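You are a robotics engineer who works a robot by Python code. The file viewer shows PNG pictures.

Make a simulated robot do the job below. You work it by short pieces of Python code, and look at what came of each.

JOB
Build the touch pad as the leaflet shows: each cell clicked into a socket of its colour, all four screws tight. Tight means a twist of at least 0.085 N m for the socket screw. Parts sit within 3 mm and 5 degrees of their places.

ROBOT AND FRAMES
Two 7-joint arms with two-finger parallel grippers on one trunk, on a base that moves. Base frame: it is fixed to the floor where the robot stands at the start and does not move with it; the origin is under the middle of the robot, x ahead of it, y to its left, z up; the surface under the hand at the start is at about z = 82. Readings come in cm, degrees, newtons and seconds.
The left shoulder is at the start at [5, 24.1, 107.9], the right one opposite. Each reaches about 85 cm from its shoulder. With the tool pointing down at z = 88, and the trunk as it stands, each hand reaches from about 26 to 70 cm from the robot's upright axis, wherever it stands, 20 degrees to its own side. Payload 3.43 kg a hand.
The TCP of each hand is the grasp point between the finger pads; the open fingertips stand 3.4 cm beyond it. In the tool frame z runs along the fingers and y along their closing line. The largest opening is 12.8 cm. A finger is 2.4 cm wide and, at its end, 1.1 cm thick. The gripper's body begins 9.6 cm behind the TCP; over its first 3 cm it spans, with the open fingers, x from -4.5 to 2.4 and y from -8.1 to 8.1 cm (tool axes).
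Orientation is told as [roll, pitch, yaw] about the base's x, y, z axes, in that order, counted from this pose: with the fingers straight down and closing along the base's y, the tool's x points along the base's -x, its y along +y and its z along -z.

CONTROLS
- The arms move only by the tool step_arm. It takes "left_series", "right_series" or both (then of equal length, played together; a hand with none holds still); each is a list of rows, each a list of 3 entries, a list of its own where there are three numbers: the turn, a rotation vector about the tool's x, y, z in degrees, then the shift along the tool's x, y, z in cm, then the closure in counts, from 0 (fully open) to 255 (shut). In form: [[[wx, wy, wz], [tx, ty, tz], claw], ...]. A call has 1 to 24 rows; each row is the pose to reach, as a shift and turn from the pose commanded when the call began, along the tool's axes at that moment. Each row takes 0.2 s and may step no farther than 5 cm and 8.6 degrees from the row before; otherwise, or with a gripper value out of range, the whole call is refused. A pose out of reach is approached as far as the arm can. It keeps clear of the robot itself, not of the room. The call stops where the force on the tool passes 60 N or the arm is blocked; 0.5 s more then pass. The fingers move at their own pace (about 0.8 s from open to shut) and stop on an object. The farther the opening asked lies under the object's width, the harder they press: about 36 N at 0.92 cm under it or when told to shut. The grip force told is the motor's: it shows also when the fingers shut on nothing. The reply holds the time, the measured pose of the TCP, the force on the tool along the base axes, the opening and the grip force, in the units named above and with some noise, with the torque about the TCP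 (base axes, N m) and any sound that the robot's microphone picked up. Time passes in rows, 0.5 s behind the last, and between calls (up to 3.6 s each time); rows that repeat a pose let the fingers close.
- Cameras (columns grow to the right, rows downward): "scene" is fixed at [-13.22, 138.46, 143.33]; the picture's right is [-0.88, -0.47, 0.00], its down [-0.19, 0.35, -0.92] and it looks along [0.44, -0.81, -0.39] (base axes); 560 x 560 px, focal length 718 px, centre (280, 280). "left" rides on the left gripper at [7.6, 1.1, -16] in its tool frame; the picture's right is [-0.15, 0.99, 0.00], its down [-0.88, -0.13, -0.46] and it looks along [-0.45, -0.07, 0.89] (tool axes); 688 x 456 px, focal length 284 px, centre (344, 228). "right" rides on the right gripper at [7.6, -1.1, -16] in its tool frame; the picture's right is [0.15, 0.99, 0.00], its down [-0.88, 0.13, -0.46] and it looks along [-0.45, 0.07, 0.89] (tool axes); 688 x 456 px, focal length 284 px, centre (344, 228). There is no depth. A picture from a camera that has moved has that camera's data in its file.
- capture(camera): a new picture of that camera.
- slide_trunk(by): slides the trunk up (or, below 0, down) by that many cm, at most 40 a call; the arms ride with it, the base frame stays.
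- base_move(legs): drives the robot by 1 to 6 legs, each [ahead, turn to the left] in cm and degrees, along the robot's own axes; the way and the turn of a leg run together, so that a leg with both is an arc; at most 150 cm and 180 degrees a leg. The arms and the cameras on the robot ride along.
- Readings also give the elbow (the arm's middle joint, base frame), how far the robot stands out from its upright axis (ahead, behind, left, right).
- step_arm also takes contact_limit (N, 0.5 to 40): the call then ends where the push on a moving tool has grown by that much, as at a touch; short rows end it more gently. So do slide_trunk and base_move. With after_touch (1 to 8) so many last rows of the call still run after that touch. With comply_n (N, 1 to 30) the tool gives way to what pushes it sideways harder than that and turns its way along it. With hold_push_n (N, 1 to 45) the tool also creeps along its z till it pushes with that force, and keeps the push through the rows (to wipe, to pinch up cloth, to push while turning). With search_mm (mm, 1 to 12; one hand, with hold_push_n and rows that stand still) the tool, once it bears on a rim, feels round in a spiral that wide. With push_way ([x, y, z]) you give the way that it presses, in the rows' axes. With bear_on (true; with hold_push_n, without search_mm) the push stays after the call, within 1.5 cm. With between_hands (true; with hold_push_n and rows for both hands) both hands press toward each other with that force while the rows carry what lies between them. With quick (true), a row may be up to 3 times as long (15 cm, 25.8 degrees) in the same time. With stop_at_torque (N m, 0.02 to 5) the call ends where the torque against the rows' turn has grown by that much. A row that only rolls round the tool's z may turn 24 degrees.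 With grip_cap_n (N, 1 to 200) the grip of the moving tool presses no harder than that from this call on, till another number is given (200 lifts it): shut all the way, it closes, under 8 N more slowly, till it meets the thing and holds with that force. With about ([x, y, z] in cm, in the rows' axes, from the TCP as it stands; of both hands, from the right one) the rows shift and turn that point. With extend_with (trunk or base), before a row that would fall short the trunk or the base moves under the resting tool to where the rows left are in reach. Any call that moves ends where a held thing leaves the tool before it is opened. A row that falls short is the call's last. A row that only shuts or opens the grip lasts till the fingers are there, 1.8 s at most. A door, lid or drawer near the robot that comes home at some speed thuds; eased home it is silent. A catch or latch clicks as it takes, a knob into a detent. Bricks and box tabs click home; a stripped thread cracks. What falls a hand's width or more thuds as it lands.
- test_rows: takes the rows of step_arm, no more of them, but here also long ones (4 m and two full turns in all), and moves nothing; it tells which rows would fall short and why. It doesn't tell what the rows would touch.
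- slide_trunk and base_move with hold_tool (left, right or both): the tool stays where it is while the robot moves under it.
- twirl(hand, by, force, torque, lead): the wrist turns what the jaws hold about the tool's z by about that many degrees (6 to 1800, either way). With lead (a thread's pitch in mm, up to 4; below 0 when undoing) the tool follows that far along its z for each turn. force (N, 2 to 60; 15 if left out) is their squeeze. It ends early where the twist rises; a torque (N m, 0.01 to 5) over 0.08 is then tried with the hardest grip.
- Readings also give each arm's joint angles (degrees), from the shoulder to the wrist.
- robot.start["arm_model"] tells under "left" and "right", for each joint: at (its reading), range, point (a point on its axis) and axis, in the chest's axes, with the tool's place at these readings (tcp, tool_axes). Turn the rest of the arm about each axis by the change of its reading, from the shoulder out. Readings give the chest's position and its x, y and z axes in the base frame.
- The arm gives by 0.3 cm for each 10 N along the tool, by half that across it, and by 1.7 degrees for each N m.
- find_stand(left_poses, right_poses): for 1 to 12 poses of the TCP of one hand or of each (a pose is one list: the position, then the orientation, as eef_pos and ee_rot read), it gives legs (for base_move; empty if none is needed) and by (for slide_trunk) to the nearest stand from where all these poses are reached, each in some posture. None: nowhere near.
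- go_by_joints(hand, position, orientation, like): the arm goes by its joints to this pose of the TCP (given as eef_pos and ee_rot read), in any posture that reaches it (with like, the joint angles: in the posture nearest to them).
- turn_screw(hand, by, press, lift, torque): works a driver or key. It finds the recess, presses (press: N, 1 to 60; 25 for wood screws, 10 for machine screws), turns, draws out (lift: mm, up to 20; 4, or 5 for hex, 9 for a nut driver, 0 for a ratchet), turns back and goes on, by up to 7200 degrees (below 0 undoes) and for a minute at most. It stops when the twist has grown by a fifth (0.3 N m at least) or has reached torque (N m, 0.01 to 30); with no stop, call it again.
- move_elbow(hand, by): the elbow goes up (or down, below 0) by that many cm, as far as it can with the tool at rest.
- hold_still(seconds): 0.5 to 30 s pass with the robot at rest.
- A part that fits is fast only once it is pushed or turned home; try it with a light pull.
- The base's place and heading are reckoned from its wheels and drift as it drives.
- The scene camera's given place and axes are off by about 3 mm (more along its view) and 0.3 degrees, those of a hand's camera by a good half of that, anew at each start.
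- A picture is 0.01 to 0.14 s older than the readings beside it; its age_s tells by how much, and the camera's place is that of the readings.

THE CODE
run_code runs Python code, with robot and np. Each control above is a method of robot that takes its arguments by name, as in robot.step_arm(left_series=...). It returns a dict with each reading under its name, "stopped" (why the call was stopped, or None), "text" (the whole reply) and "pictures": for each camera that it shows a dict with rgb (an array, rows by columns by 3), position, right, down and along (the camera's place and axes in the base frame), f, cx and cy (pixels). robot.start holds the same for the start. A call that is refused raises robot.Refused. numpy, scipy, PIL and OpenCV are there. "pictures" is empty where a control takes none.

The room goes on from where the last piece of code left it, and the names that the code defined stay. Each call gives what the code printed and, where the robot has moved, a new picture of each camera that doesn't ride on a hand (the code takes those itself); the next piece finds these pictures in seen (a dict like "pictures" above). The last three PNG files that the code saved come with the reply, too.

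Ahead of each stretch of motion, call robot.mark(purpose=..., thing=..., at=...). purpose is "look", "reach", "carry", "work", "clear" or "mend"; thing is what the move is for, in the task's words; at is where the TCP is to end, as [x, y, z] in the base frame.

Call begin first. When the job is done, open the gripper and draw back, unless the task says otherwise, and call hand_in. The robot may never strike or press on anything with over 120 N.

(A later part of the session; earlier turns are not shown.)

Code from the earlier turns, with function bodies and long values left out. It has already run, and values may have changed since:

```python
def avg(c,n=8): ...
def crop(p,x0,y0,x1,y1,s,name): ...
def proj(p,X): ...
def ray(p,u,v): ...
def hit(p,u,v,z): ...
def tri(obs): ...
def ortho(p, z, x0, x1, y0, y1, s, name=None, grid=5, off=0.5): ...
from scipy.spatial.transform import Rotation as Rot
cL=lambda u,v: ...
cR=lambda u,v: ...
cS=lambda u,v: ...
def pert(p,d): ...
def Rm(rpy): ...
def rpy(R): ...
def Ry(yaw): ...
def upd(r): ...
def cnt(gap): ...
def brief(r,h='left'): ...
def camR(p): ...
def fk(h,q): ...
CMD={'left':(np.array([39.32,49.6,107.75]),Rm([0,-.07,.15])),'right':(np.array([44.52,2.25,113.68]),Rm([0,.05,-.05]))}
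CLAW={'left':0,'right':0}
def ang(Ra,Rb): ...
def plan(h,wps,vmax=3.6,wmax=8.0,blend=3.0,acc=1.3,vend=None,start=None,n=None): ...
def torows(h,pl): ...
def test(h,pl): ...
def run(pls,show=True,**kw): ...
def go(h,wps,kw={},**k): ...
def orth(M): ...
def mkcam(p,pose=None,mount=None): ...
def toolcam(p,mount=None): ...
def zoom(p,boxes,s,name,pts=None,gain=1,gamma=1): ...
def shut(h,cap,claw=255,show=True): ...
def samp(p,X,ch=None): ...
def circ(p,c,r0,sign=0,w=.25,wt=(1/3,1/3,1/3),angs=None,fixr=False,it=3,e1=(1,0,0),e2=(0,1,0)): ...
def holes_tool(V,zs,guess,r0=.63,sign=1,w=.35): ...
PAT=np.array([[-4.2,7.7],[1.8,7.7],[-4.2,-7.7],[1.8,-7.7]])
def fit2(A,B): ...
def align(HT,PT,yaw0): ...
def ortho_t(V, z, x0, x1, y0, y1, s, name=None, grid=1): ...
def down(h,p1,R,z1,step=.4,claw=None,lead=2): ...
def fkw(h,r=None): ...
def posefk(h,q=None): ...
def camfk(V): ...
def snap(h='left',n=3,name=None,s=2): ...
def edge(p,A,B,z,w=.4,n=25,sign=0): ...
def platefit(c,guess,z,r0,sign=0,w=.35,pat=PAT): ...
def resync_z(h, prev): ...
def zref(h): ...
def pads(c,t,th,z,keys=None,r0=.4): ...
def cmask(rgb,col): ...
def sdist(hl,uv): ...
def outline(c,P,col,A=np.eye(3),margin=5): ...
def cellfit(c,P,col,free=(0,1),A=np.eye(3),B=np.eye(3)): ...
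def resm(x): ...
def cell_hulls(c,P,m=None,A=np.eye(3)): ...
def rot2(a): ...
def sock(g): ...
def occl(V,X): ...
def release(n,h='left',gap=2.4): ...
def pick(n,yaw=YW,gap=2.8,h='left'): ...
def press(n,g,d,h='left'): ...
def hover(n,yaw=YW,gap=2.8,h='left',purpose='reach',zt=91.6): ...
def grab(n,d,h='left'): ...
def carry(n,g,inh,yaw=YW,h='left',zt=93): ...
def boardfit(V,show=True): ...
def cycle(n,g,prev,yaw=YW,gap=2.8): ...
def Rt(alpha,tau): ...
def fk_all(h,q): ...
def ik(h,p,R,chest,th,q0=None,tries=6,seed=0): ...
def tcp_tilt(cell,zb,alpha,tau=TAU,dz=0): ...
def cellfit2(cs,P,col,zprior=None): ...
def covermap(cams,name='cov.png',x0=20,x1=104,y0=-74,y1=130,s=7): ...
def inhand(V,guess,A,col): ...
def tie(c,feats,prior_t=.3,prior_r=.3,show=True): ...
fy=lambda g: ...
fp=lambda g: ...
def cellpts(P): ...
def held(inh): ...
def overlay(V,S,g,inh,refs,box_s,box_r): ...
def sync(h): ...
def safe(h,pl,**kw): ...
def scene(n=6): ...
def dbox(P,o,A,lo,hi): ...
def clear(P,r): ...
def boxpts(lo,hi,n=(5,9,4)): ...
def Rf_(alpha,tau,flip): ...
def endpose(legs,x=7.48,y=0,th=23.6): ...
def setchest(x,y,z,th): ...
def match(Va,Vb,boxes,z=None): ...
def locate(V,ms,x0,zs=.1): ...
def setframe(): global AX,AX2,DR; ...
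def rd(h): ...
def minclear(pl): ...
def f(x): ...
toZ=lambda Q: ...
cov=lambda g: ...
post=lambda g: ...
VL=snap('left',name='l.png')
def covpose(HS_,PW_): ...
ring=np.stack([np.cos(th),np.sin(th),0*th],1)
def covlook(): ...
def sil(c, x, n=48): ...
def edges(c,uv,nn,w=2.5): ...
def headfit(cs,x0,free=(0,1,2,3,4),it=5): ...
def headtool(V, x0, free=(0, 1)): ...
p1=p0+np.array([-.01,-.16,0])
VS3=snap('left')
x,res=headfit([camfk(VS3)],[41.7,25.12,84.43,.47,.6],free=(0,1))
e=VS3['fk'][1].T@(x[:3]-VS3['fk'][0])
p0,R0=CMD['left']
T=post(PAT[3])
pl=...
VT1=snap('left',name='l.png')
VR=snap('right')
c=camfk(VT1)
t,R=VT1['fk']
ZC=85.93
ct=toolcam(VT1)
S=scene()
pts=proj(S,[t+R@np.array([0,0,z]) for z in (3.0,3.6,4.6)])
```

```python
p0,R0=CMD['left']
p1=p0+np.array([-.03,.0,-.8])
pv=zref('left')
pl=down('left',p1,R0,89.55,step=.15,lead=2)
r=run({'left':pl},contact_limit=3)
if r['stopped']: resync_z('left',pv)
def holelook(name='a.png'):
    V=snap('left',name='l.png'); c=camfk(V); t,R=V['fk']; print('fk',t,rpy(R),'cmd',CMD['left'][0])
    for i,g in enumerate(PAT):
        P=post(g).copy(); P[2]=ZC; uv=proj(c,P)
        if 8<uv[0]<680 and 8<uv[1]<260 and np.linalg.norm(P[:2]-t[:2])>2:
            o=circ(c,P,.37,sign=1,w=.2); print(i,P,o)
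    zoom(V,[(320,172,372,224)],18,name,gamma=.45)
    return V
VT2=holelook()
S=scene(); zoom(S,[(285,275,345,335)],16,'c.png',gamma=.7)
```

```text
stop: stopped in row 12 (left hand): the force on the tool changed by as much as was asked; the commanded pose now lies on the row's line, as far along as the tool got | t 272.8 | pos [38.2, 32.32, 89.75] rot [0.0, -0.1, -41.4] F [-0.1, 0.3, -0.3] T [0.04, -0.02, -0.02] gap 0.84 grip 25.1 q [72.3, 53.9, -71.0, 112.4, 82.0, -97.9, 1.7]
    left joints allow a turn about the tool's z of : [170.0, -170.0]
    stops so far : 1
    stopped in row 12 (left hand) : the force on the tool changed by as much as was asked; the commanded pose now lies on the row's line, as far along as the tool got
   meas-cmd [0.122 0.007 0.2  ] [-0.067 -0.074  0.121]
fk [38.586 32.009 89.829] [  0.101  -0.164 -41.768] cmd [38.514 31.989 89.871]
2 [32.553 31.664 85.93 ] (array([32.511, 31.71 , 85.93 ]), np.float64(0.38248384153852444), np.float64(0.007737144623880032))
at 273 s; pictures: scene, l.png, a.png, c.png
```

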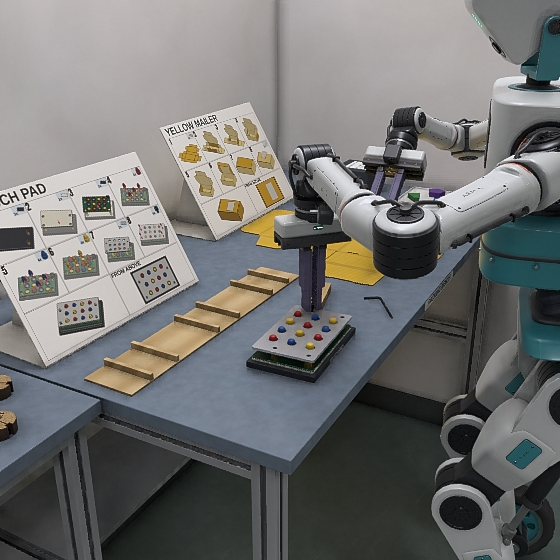

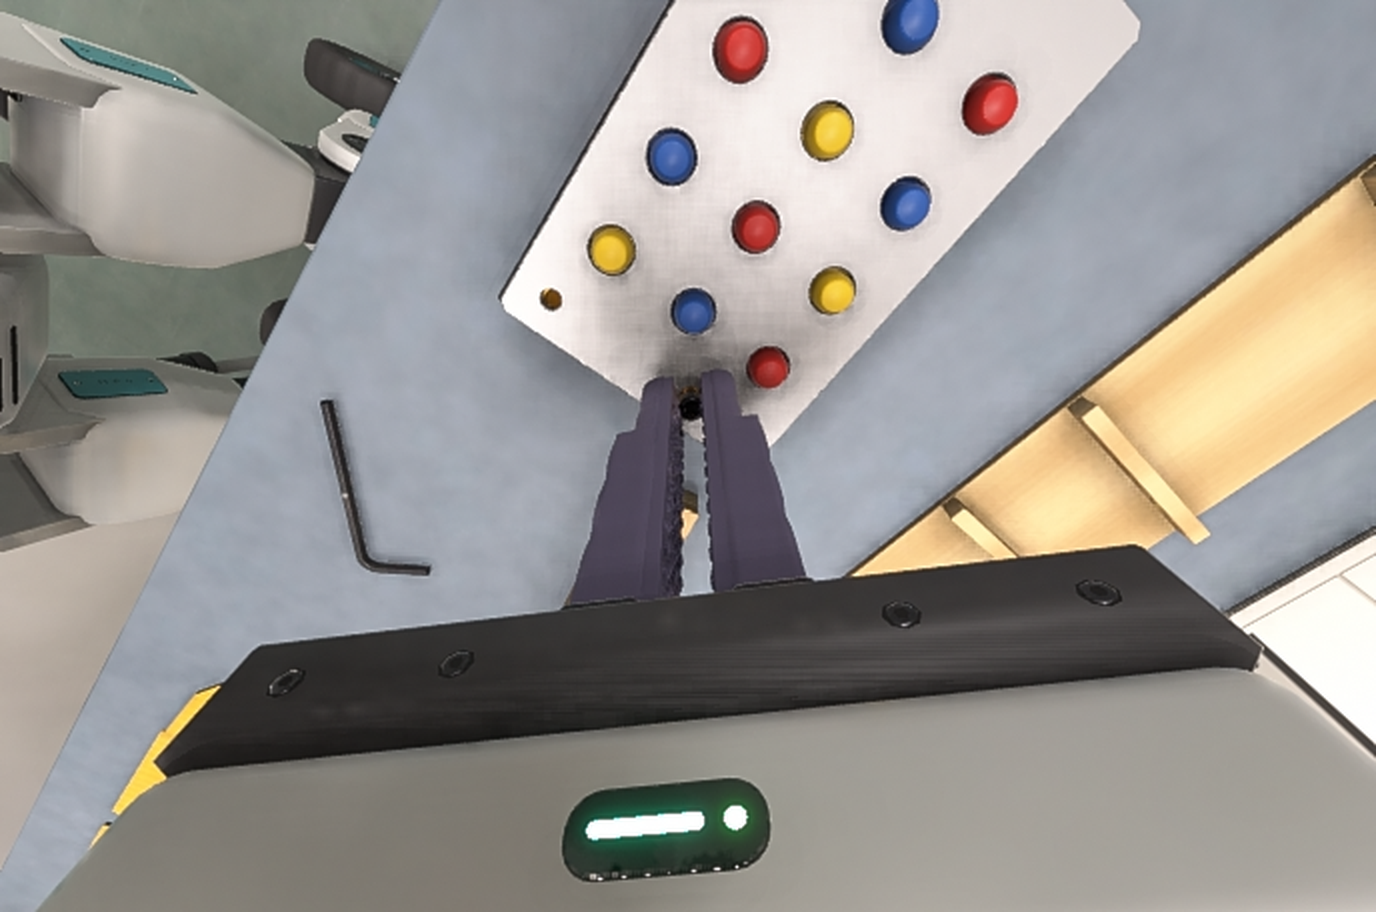

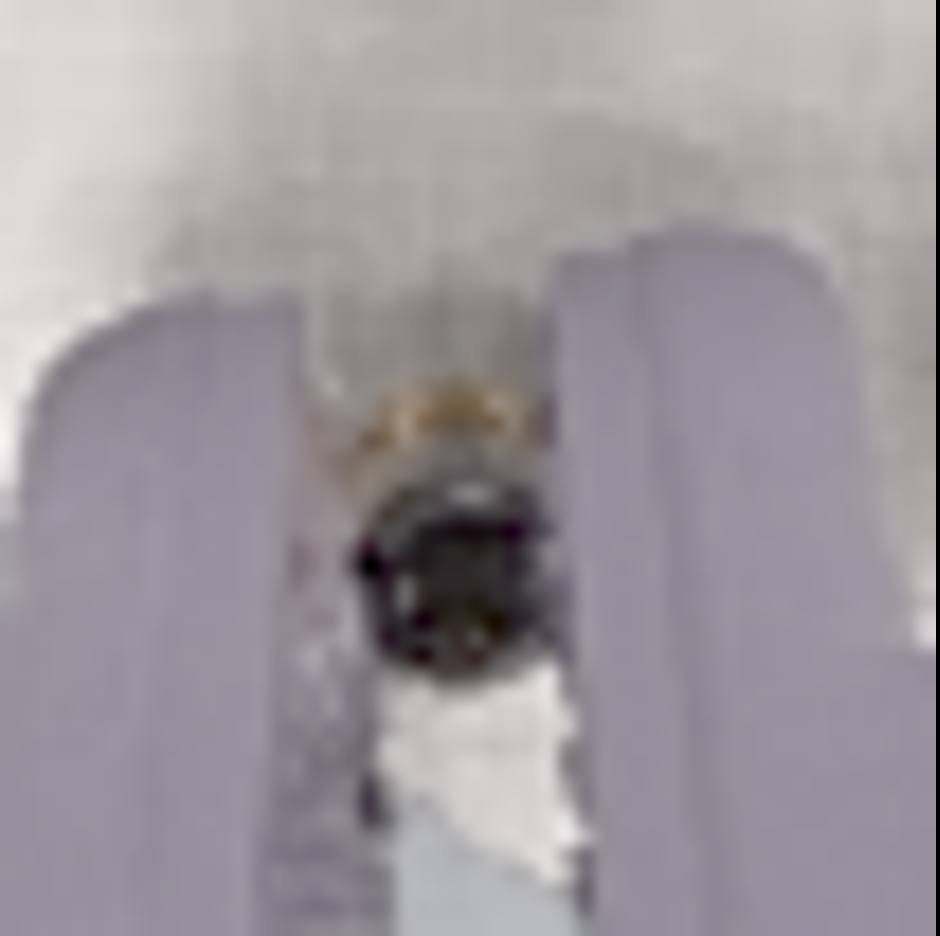

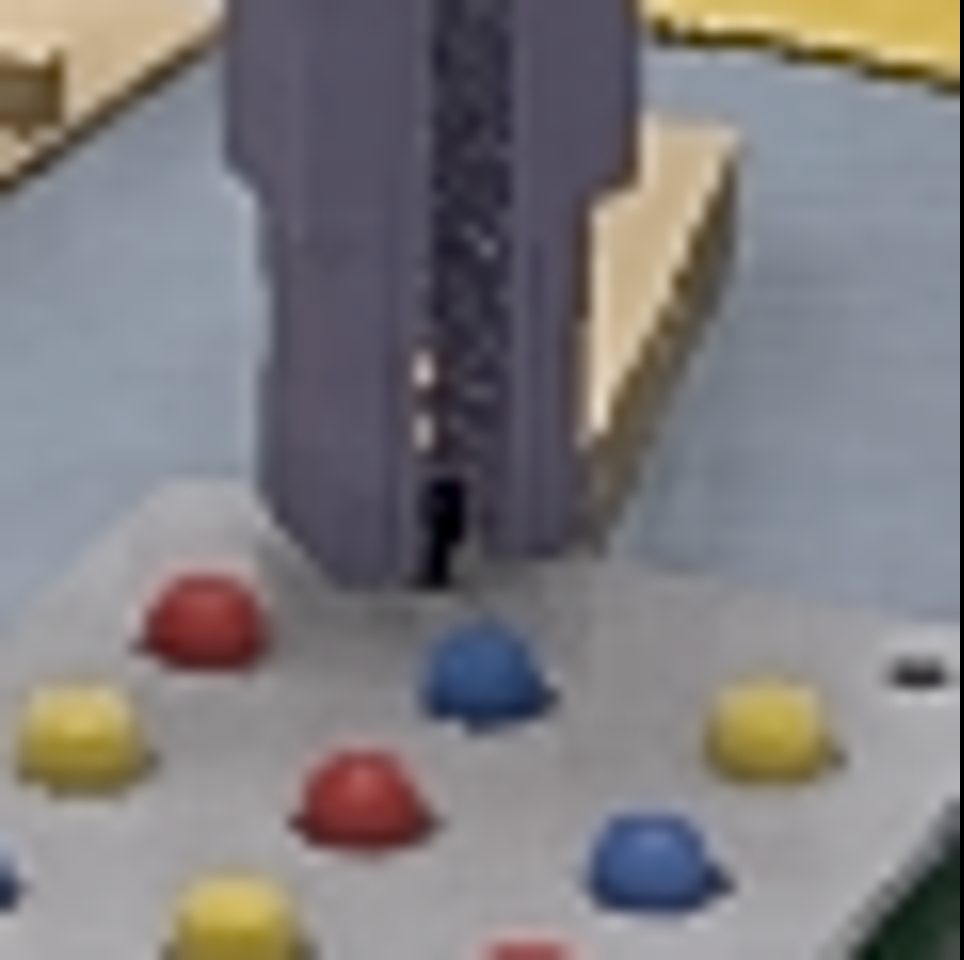

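```python
p0,R0=CMD['left']
robot.mark(purpose='work',thing='socket screw',at=[float(p0[0]),float(p0[1]),89.5])
r=upd(robot.twirl(hand='left',by=360,force=15,torque=0.15,lead=0.8)); print(r['text'])
sync('left')
VT3=holelook()
S=scene(); zoom(S,[(285,275,345,335)],16,'c.png',gamma=.7)
```

```text
clock: 297.8
left_eef_pos: [38.21, 32.26, 89.73]
left_ee_rot: [-0.4, 0.2, -42.0]
left_force: [0.3, 0.7, -0.1]
left_mean force: [0.0, -0.17, 0.12]
left_ft_torque: [0.01, 0.0, 0.01]
left_finger_gap: 1.52
left_grip_force: 0.0
left_joint angles: [61.2, 50.3, -56.9, 111.8, 77.0, -105.8, -0.6]
left_elbow: [15.23, 50.15, 105.75]
right_eef_pos: [37.79, 1.36, 96.88]
right_ee_rot: [0.0, -50.1, 93.6]
right_force: [0.1, 0.6, 0.9]
right_mean force: [0.12, 0.12, 0.05]
right_ft_torque: [0.0, 0.0, -0.04]
right_finger_gap: 2.4
right_grip_force: 0.1
right_joint angles: [44.7, 56.2, -46.1, 135.3, 87.1, -60.1, -14.3]
right_elbow: [32.52, -44.53, 102.86]
trunk travel left (down, up): [-32.0, 8.1]
robot x, y, heading: [2.65, -0.84, 13.0]
stands out: [49.1, 28.0, 54.1, 55.9]
chest position: [2.73, -1.12, 115.04]
chest axes: [[0.9735, 0.2286, 0.0], [-0.2286, 0.9735, 0.0], [0.0, 0.0, 1.0]]
stops so far: 1
fingers rolled: 360.0
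strokes: 4
fk [38.601 32.01  89.75 ] [ -0.401   0.115 -42.349] cmd [38.623 31.973 89.74 ]
2 [32.553 31.664 85.93 ] (array([32.47 , 31.742, 85.93 ]), np.float64(0.37853383460004003), np.float64(0.013622362725961568))
at 298 s; pictures: scene, l.png, a.png, c.png
```

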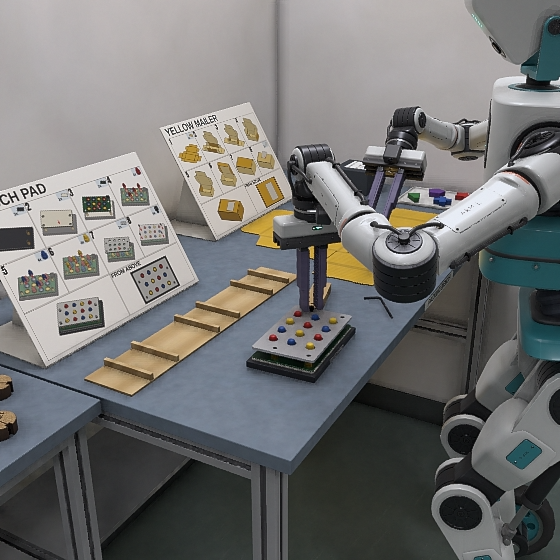

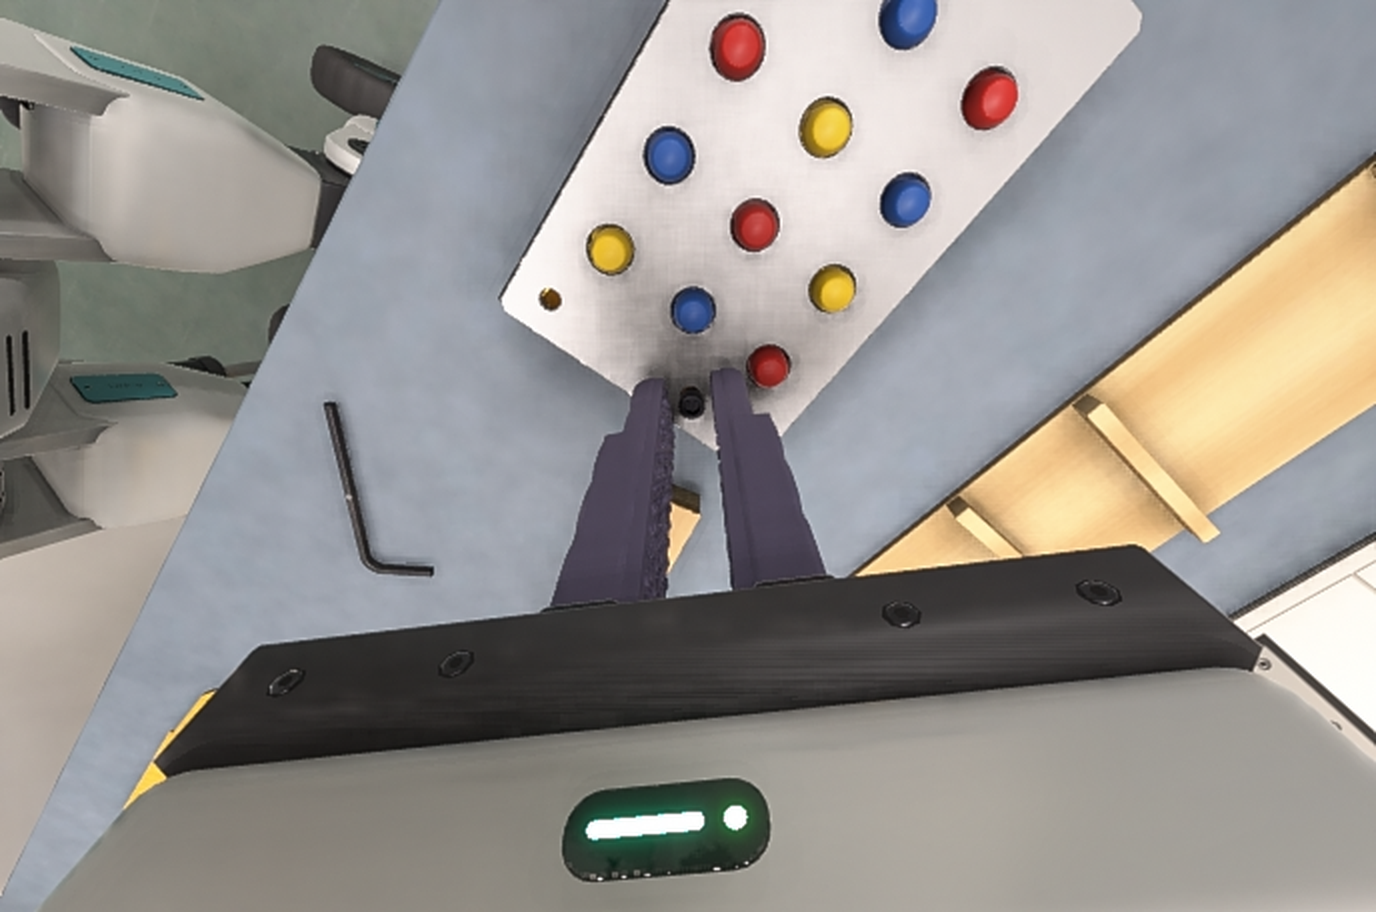

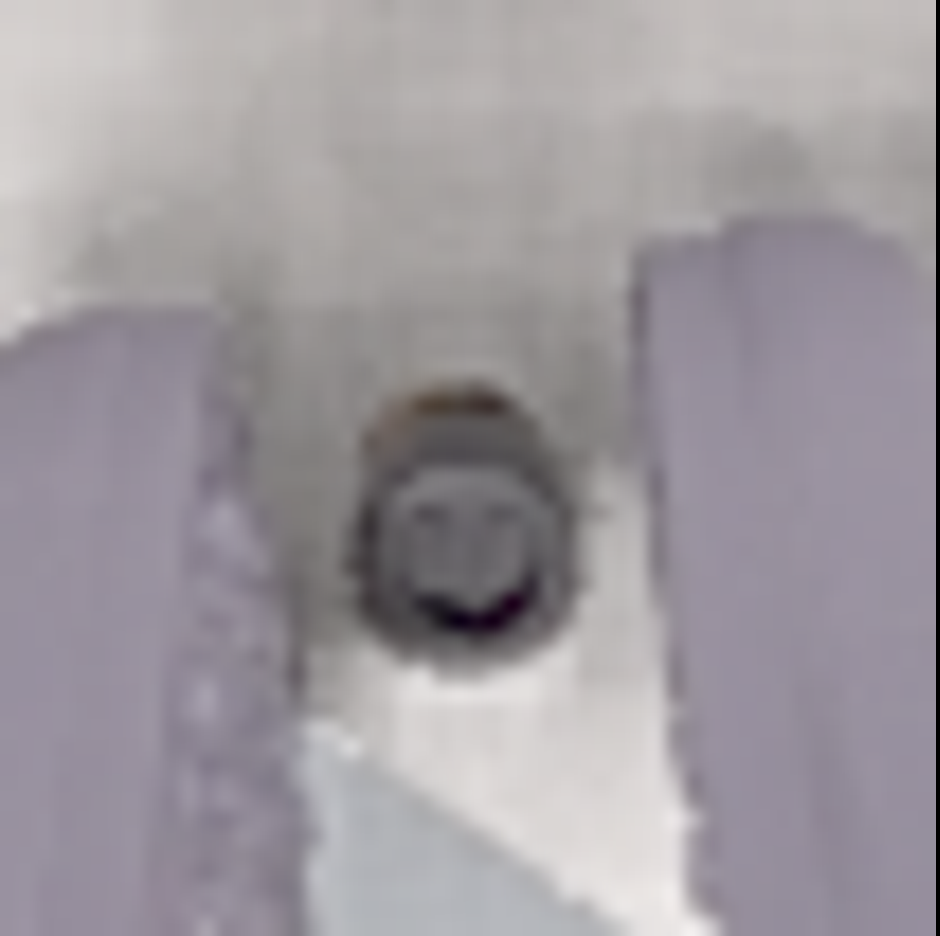

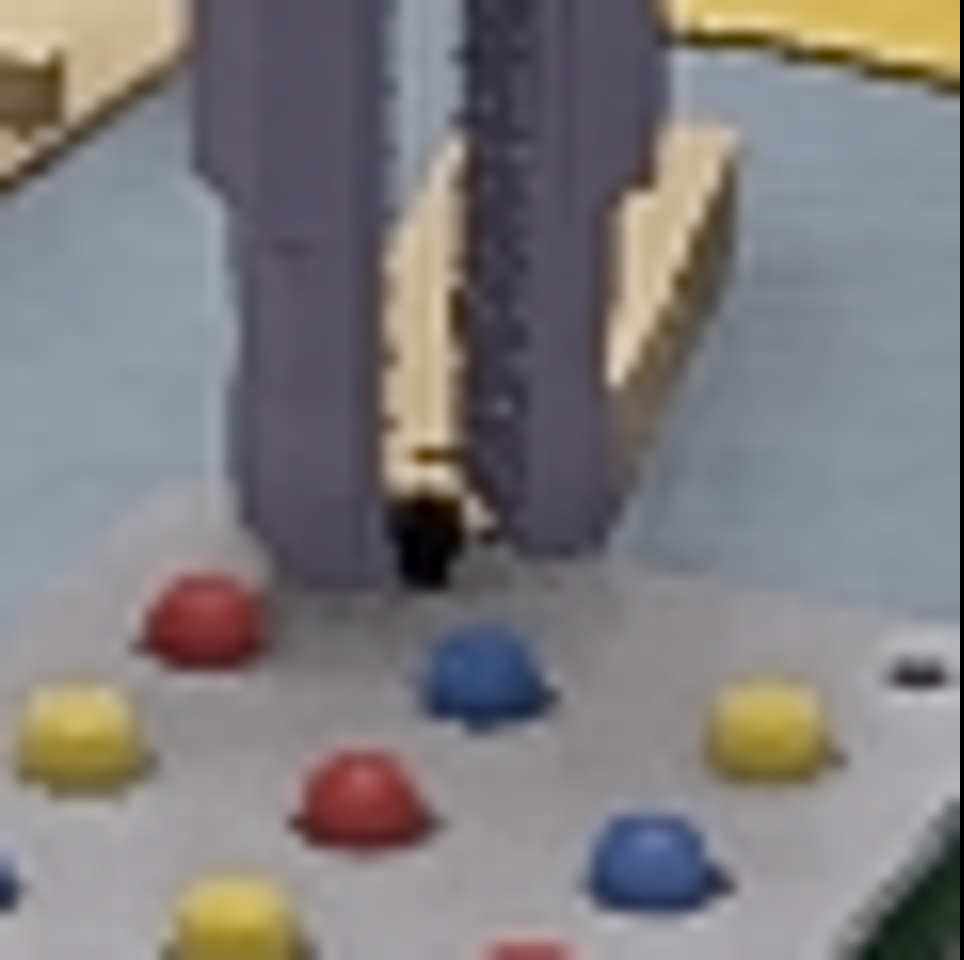

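```python
x,res=headfit([camfk(VT3)],[38.55,32.0,86.8,.47,.6],free=(0,1)); print(x,res)
r=upd(robot.twirl(hand='left',by=1440,force=15,torque=0.15,lead=0.8)); print('\n'.join(l for l in r['text'].split('\n') if not l.startswith('right')))
sync('left')
VT4=holelook()
S=scene(); zoom(S,[(285,275,345,335)],16,'c.png',gamma=.7)
```

```text
[38.556 32.019 86.8    0.47   0.6  ] 0.22765979167027445
clock: 364.0
left_eef_pos: [38.12, 32.28, 89.34]
left_ee_rot: [0.4, -0.7, 166.5]
left_force: [-0.1, 0.5, -0.1]
left_mean force: [-0.21, 0.07, 0.15]
left_ft_torque: [0.01, 0.0, -0.01]
left_finger_gap: 1.57
left_grip_force: 0.0
left_joint angles: [60.6, 50.1, -56.8, 111.6, 76.6, -105.9, -152.2]
left_elbow: [15.3, 50.15, 105.43]
trunk travel left (down, up): [-32.0, 8.1]
robot x, y, heading: [2.65, -0.84, 13.0]
stands out: [51.3, 28.0, 54.0, 55.9]
chest position: [2.73, -1.12, 115.04]
chest axes: [[0.9735, 0.2286, 0.0], [-0.2286, 0.9735, 0.0], [0.0, 0.0, 1.0]]
stops so far: 1
fingers rolled: 1230.0
strokes: 8
fk [38.528 32.025 89.382] [  0.305  -0.666 166.201] cmd [38.542 31.991 89.361]
at 364 s; pictures: scene, l.png, a.png, c.png
```

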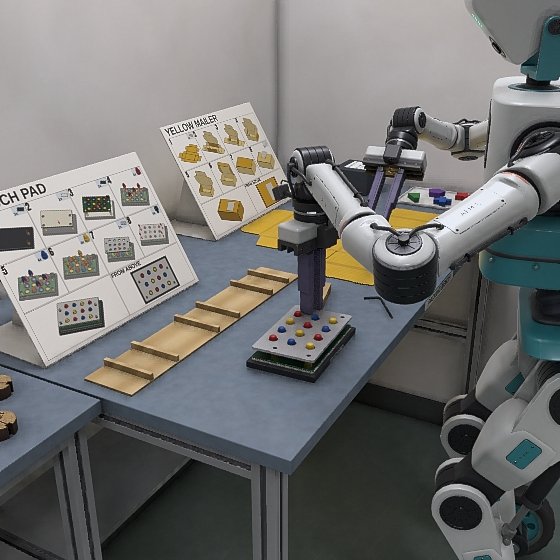

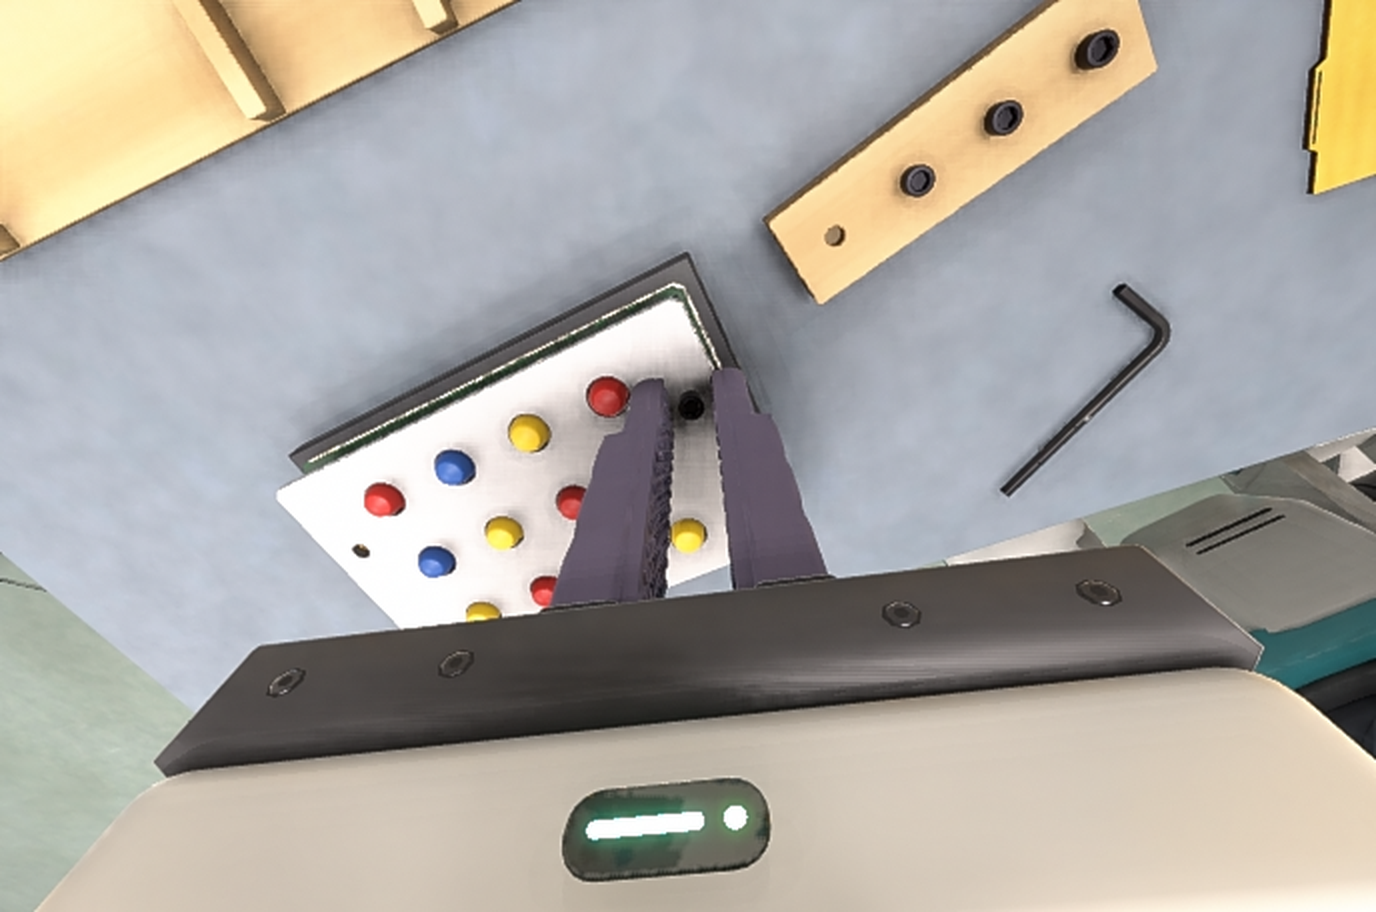

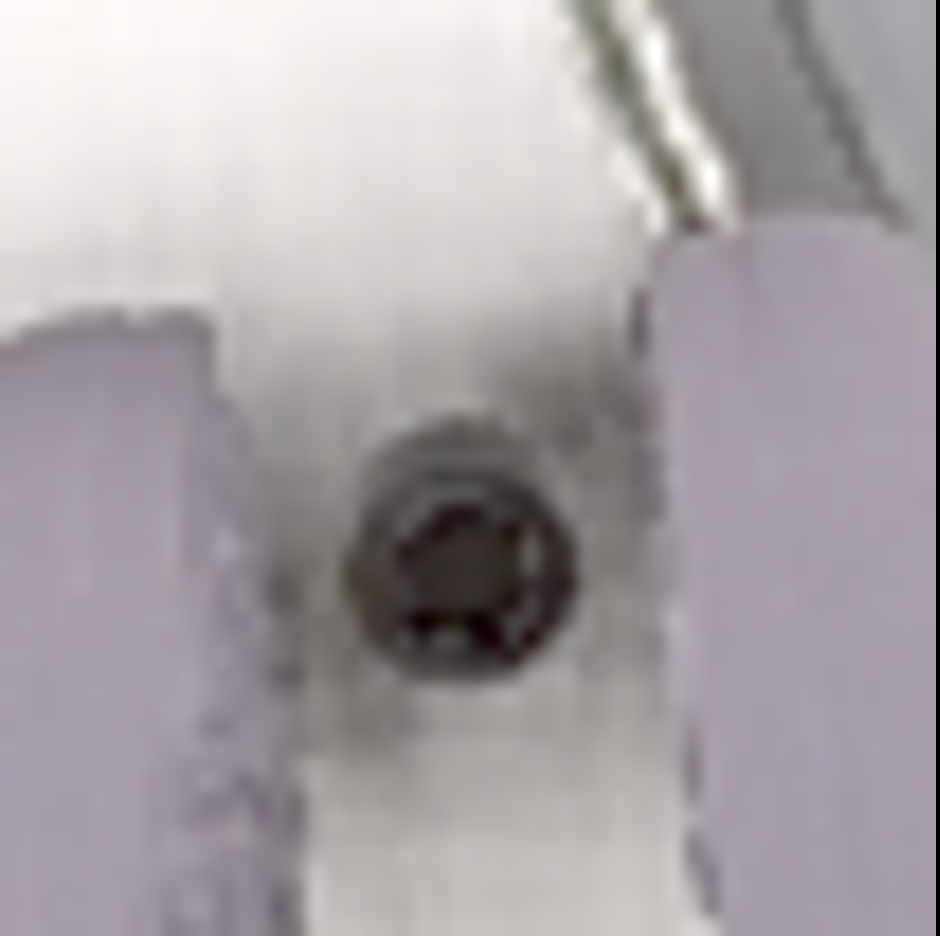

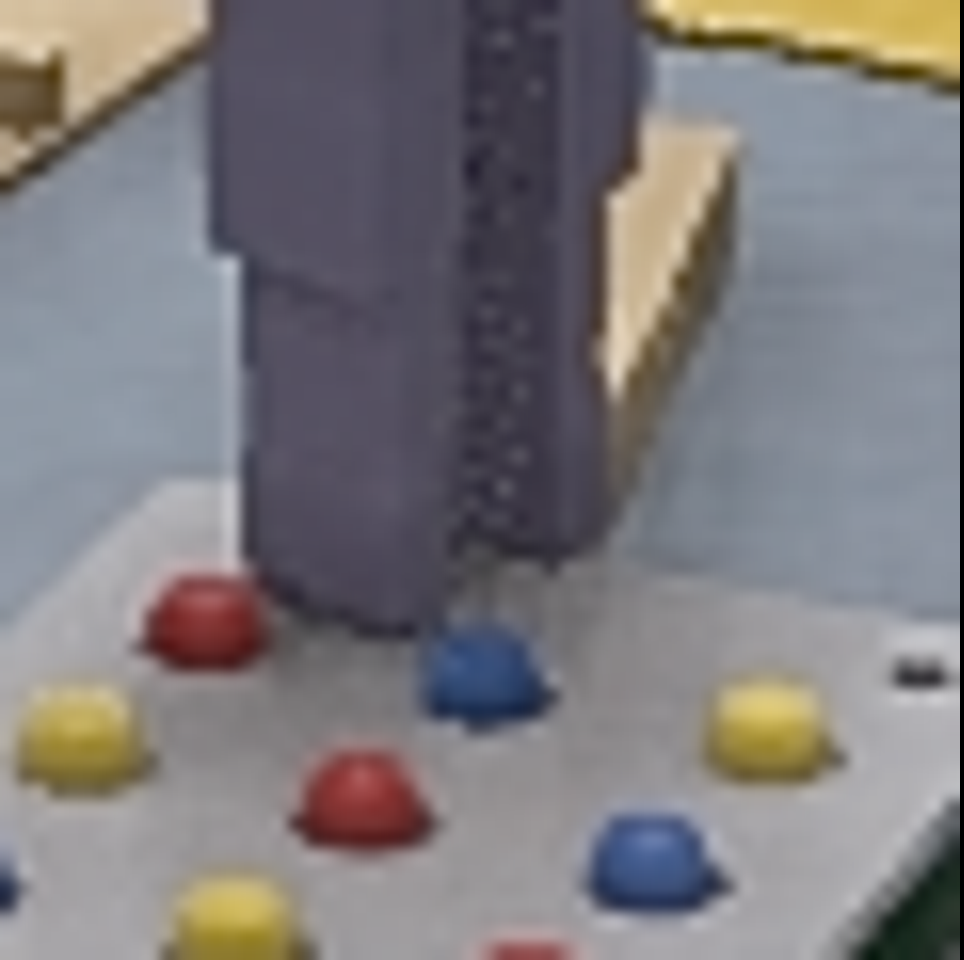

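```python
print({k:v for k,v in r.items() if k not in('pictures','text')})
print(r['text'][-400:])
c=camfk(VT4); t,R=VT4['fk']
P=post(PAT[1]).copy(); P[2]=ZC; print(P,circ(c,P,.37,sign=1,w=.2))
for z in (86.5,86.6,86.7): print(headfit([c],[38.55,32.0,z,.47,.6],free=(0,1)))
for i in (1,2,3):
    x0=[42.45+.74*(i-1),22.3-2.9*(i-1),84.43,.47,.6]
    print(headfit([c],x0,free=(0,1)),headfit([c,camfk(VL)],x0) if i<3 else '')
print(circ(c,(41.7,25.15,83.85),.3,sign=1,w=.15))
VR=snap('right'); zoom(VR,[(300,180,380,260)],12,'b.png',gamma=.6)
zoom(VT4,[(400,100,436,136),(440,72,476,108)],16,'a.png',gamma=.5)
```

```text
{'stopped': None, 'clock': 364.0, 'left_eef_pos': [38.12, 32.28, 89.34], 'left_ee_rot': [0.4, -0.7, 166.5], 'left_force': [-0.1, 0.5, -0.1], 'left_mean force': [-0.21, 0.07, 0.15], 'left_ft_torque': [0.01, 0.0, -0.01], 'left_finger_gap': 1.57, 'left_grip_force': 0.0, 'left_joint angles': [60.6, 50.1, -56.8, 111.6, 76.6, -105.9, -152.2], 'left_elbow': [15.3, 50.15, 105.43], 'right_eef_pos': [37.79, 1.36, 96.88], 'right_ee_rot': [0.0, -50.1, 93.6], 'right_force': [0.1, 0.4, -0.3], 'right_mean force': [-0.05, -0.13, 0.07], 'right_ft_torque': [0.0, -0.02, 0.0], 'right_finger_gap': 2.4, 'right_grip_force': 0.0, 'right_joint angles': [44.7, 56.2, -46.1, 135.3, 87.1, -60.1, -14.3], 'right_elbow': [32.52, -44.53, 102.86], 'trunk travel left (down, up)': [-32.0, 8.1], 'robot x, y, heading': [2.65, -0.84, 13.0], 'stands out': [51.3, 28.0, 54.0, 55.9], 'chest position': [2.73, -1.12, 115.04], 'chest axes': [[0.9735, 0.2286, 0.0], [-0.2286, 0.9735, 0.0], [0.0, 0.0, 1.0]], 'stops so far': 1, 'fingers rolled': 1230.0, 'strokes': 8}
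force: 0.0
right_joint angles: [44.7, 56.2, -46.1, 135.3, 87.1, -60.1, -14.3]
right_elbow: [32.52, -44.53, 102.86]
trunk travel left (down, up): [-32.0, 8.1]
robot x, y, heading: [2.65, -0.84, 13.0]
stands out: [51.3, 28.0, 54.0, 55.9]
chest position: [2.73, -1.12, 115.04]
chest axes: [[0.9735, 0.2286, 0.0], [-0.2286, 0.9735, 0.0], [0.0, 0.0, 1.0]]
stops so far: 1
fingers rolled: 1230.0
strokes: 8
[37.711 47.366 85.93 ] (array([37.58, 47.4 , 85.93]), np.float64(0.3462458806713989), np.float64(0.009488479455662752))
(array([38.514, 32.034, 86.5  ,  0.47 ,  0.6  ]), np.float64(0.13875102083189628))
(array([38.553, 32.018, 86.6  ,  0.47 ,  0.6  ]), np.float64(0.1624581577199593))
(array([38.593, 32.003, 86.7  ,  0.47 ,  0.6  ]), np.float64(0.19024649576146235))
(array([42.344, 22.218, 84.43 ,  0.47 ,  0.6  ]), np.float64(0.10609377108690907)) (array([42.263, 22.253, 84.247,  0.429,  0.739]), np.float64(0.21377458122553988))
(array([43.092, 19.282, 84.43 ,  0.47 ,  0.6  ]), np.float64(0.12006565925666017)) (array([43.177, 19.405, 84.409,  0.457,  0.608]), np.float64(0.20194302854985832))
(array([43.844, 16.349, 84.43 ,  0.47 ,  0.6  ]), np.float64(0.08741903065144657)) 
(array([41.648, 25.214, 83.85 ]), np.float64(0.3538774379123046), np.float64(0.011907185890417643))
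at 364 s; pictures: b.png, a.png
```

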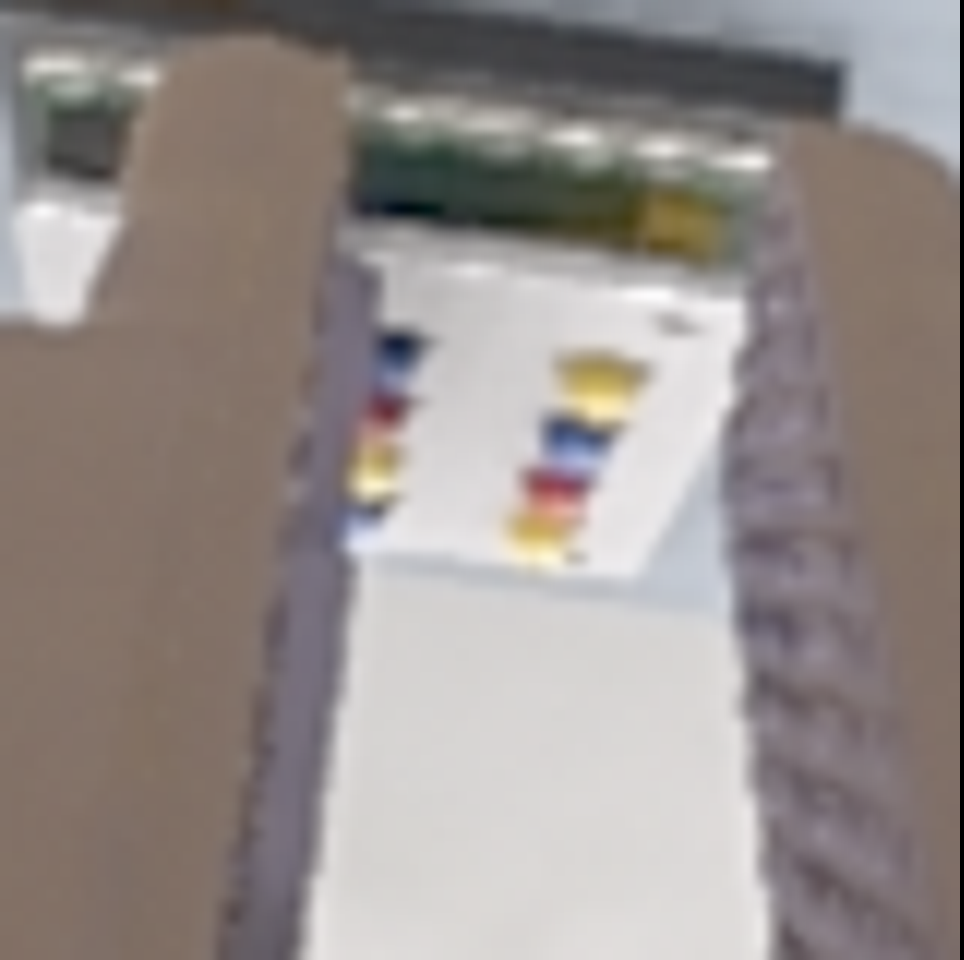

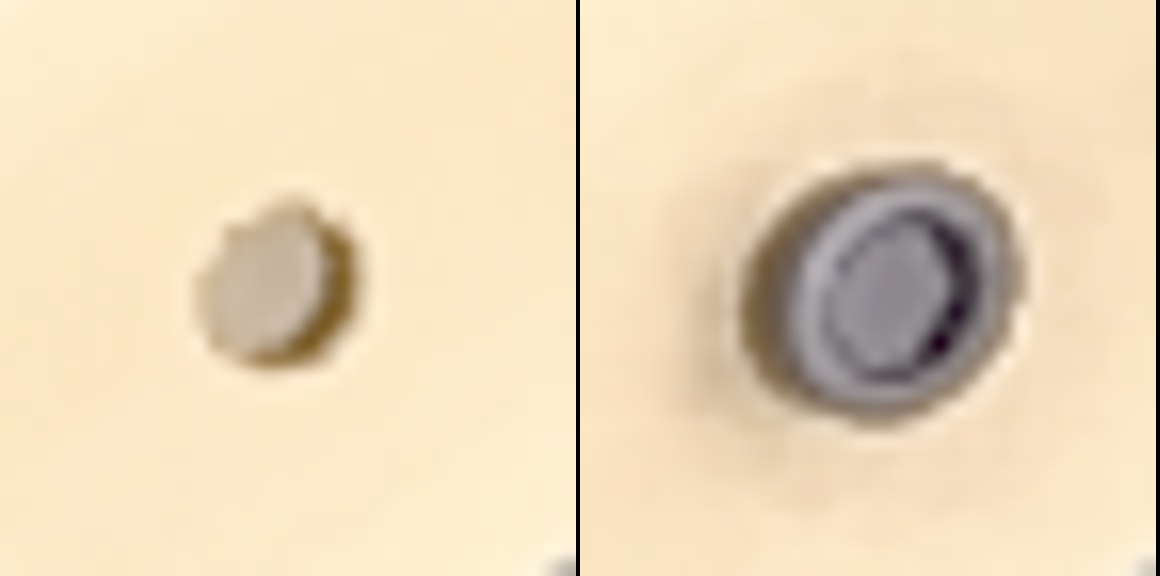

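```python
def roll(h,ang,dz=0,claw=None,step=20,**kw):
    # roll about the tool's z (positive tightens), dz up
    p0,R0=CMD[h]; n=int(np.ceil(abs(ang)/step)); claw=CLAW[h] if claw is None else claw
    pl=[(p0+np.array([0,0,dz*min(1,(i+1)/2)]),R0@Rot.from_euler('z',ang*(i+1)/n,degrees=True).as_matrix(),claw) for i in range(n)]
    return pl
def tw(by,**kw):
    r=upd(robot.twirl(hand='left',by=by,**kw))
    print({k:v for k,v in r.items() if k not in('pictures','text') and not k.startswith(('right','chest','stands','robot x','trunk'))})
    sync('left'); CLAW['left']=cnt(r['left_finger_gap']); return r
CLAW['left']=cnt(1.57)
pl=roll('left',-110,dz=.09,step=22)
print(torows('left',pl)); print(test('left',pl))
```

```text
[[[0.0, -0.0, -22.0], [-0.0005, 0.0003, -0.045], 224], [[0.0, -0.0, -44.0], [-0.0011, 0.0006, -0.09], 224], [[0.0, -0.0, -66.0], [-0.0011, 0.0006, -0.09], 224], [[0.0, -0.0, -88.0], [-0.0011, 0.0006, -0.09], 224], [[-0.0, 0.0, -110.0], [-0.0011, 0.0006, -0.09], 224]]
every row is in reach
at 364 s; pictures: scene
```

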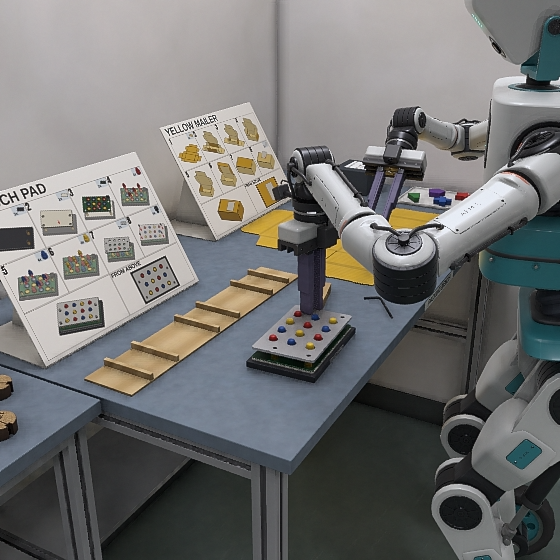

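```python
def roll(h,ang,dz=0,claw=None,step=22):
    p0,R0=CMD[h]; claw=CLAW[h] if claw is None else claw; s=np.sign(ang); a=abs(ang)
    A=[min(8,a)]; n=int(np.ceil((a-A[0])/step)); A+=[A[0]+(a-A[0])*(i+1)/n for i in range(n)]
    p1=p0-dz*R0[:,2]
    return [(p1,R0@Rot.from_euler('z',s*x,degrees=True).as_matrix(),claw) for x in A]
r=run({'left':roll('left',-150,dz=.09)})
VT5=holelook()
S=scene(); zoom(S,[(298,295,326,323)],32,'c.png',gamma=.7)
print(headfit([camfk(VT5),camfk(VT4)],[38.55,32.0,86.6,.47,.6],free=(0,1,2)))
```

```text
stop: None | t 366.1 | pos [38.16, 32.28, 89.39] rot [-0.5, 0.3, -43.1] F [0.1, -0.4, 0.2] T [0.02, 0.02, -0.01] gap 1.57 grip 0.0 q [62.5, 50.8, -59.3, 111.6, 77.5, -104.5, -1.6]
    left joints allow a turn about the tool's z of : [170.0, -170.0]
    stops so far : 1
   meas-cmd [ 0.053 -0.035 -0.061] [ 0.026 -0.185  0.309]
fk [38.556 32.029 89.372] [ -0.481   0.459 -43.558] cmd [38.543 31.991 89.451]
2 [32.553 31.664 85.93 ] (array([32.448, 31.75 , 85.93 ]), np.float64(0.3747945039635887), np.float64(0.010274565730403112))
(array([38.499, 32.022, 86.481,  0.47 ,  0.6  ]), np.float64(0.11756575812089991))
at 366 s; pictures: scene, l.png, a.png, c.png
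```

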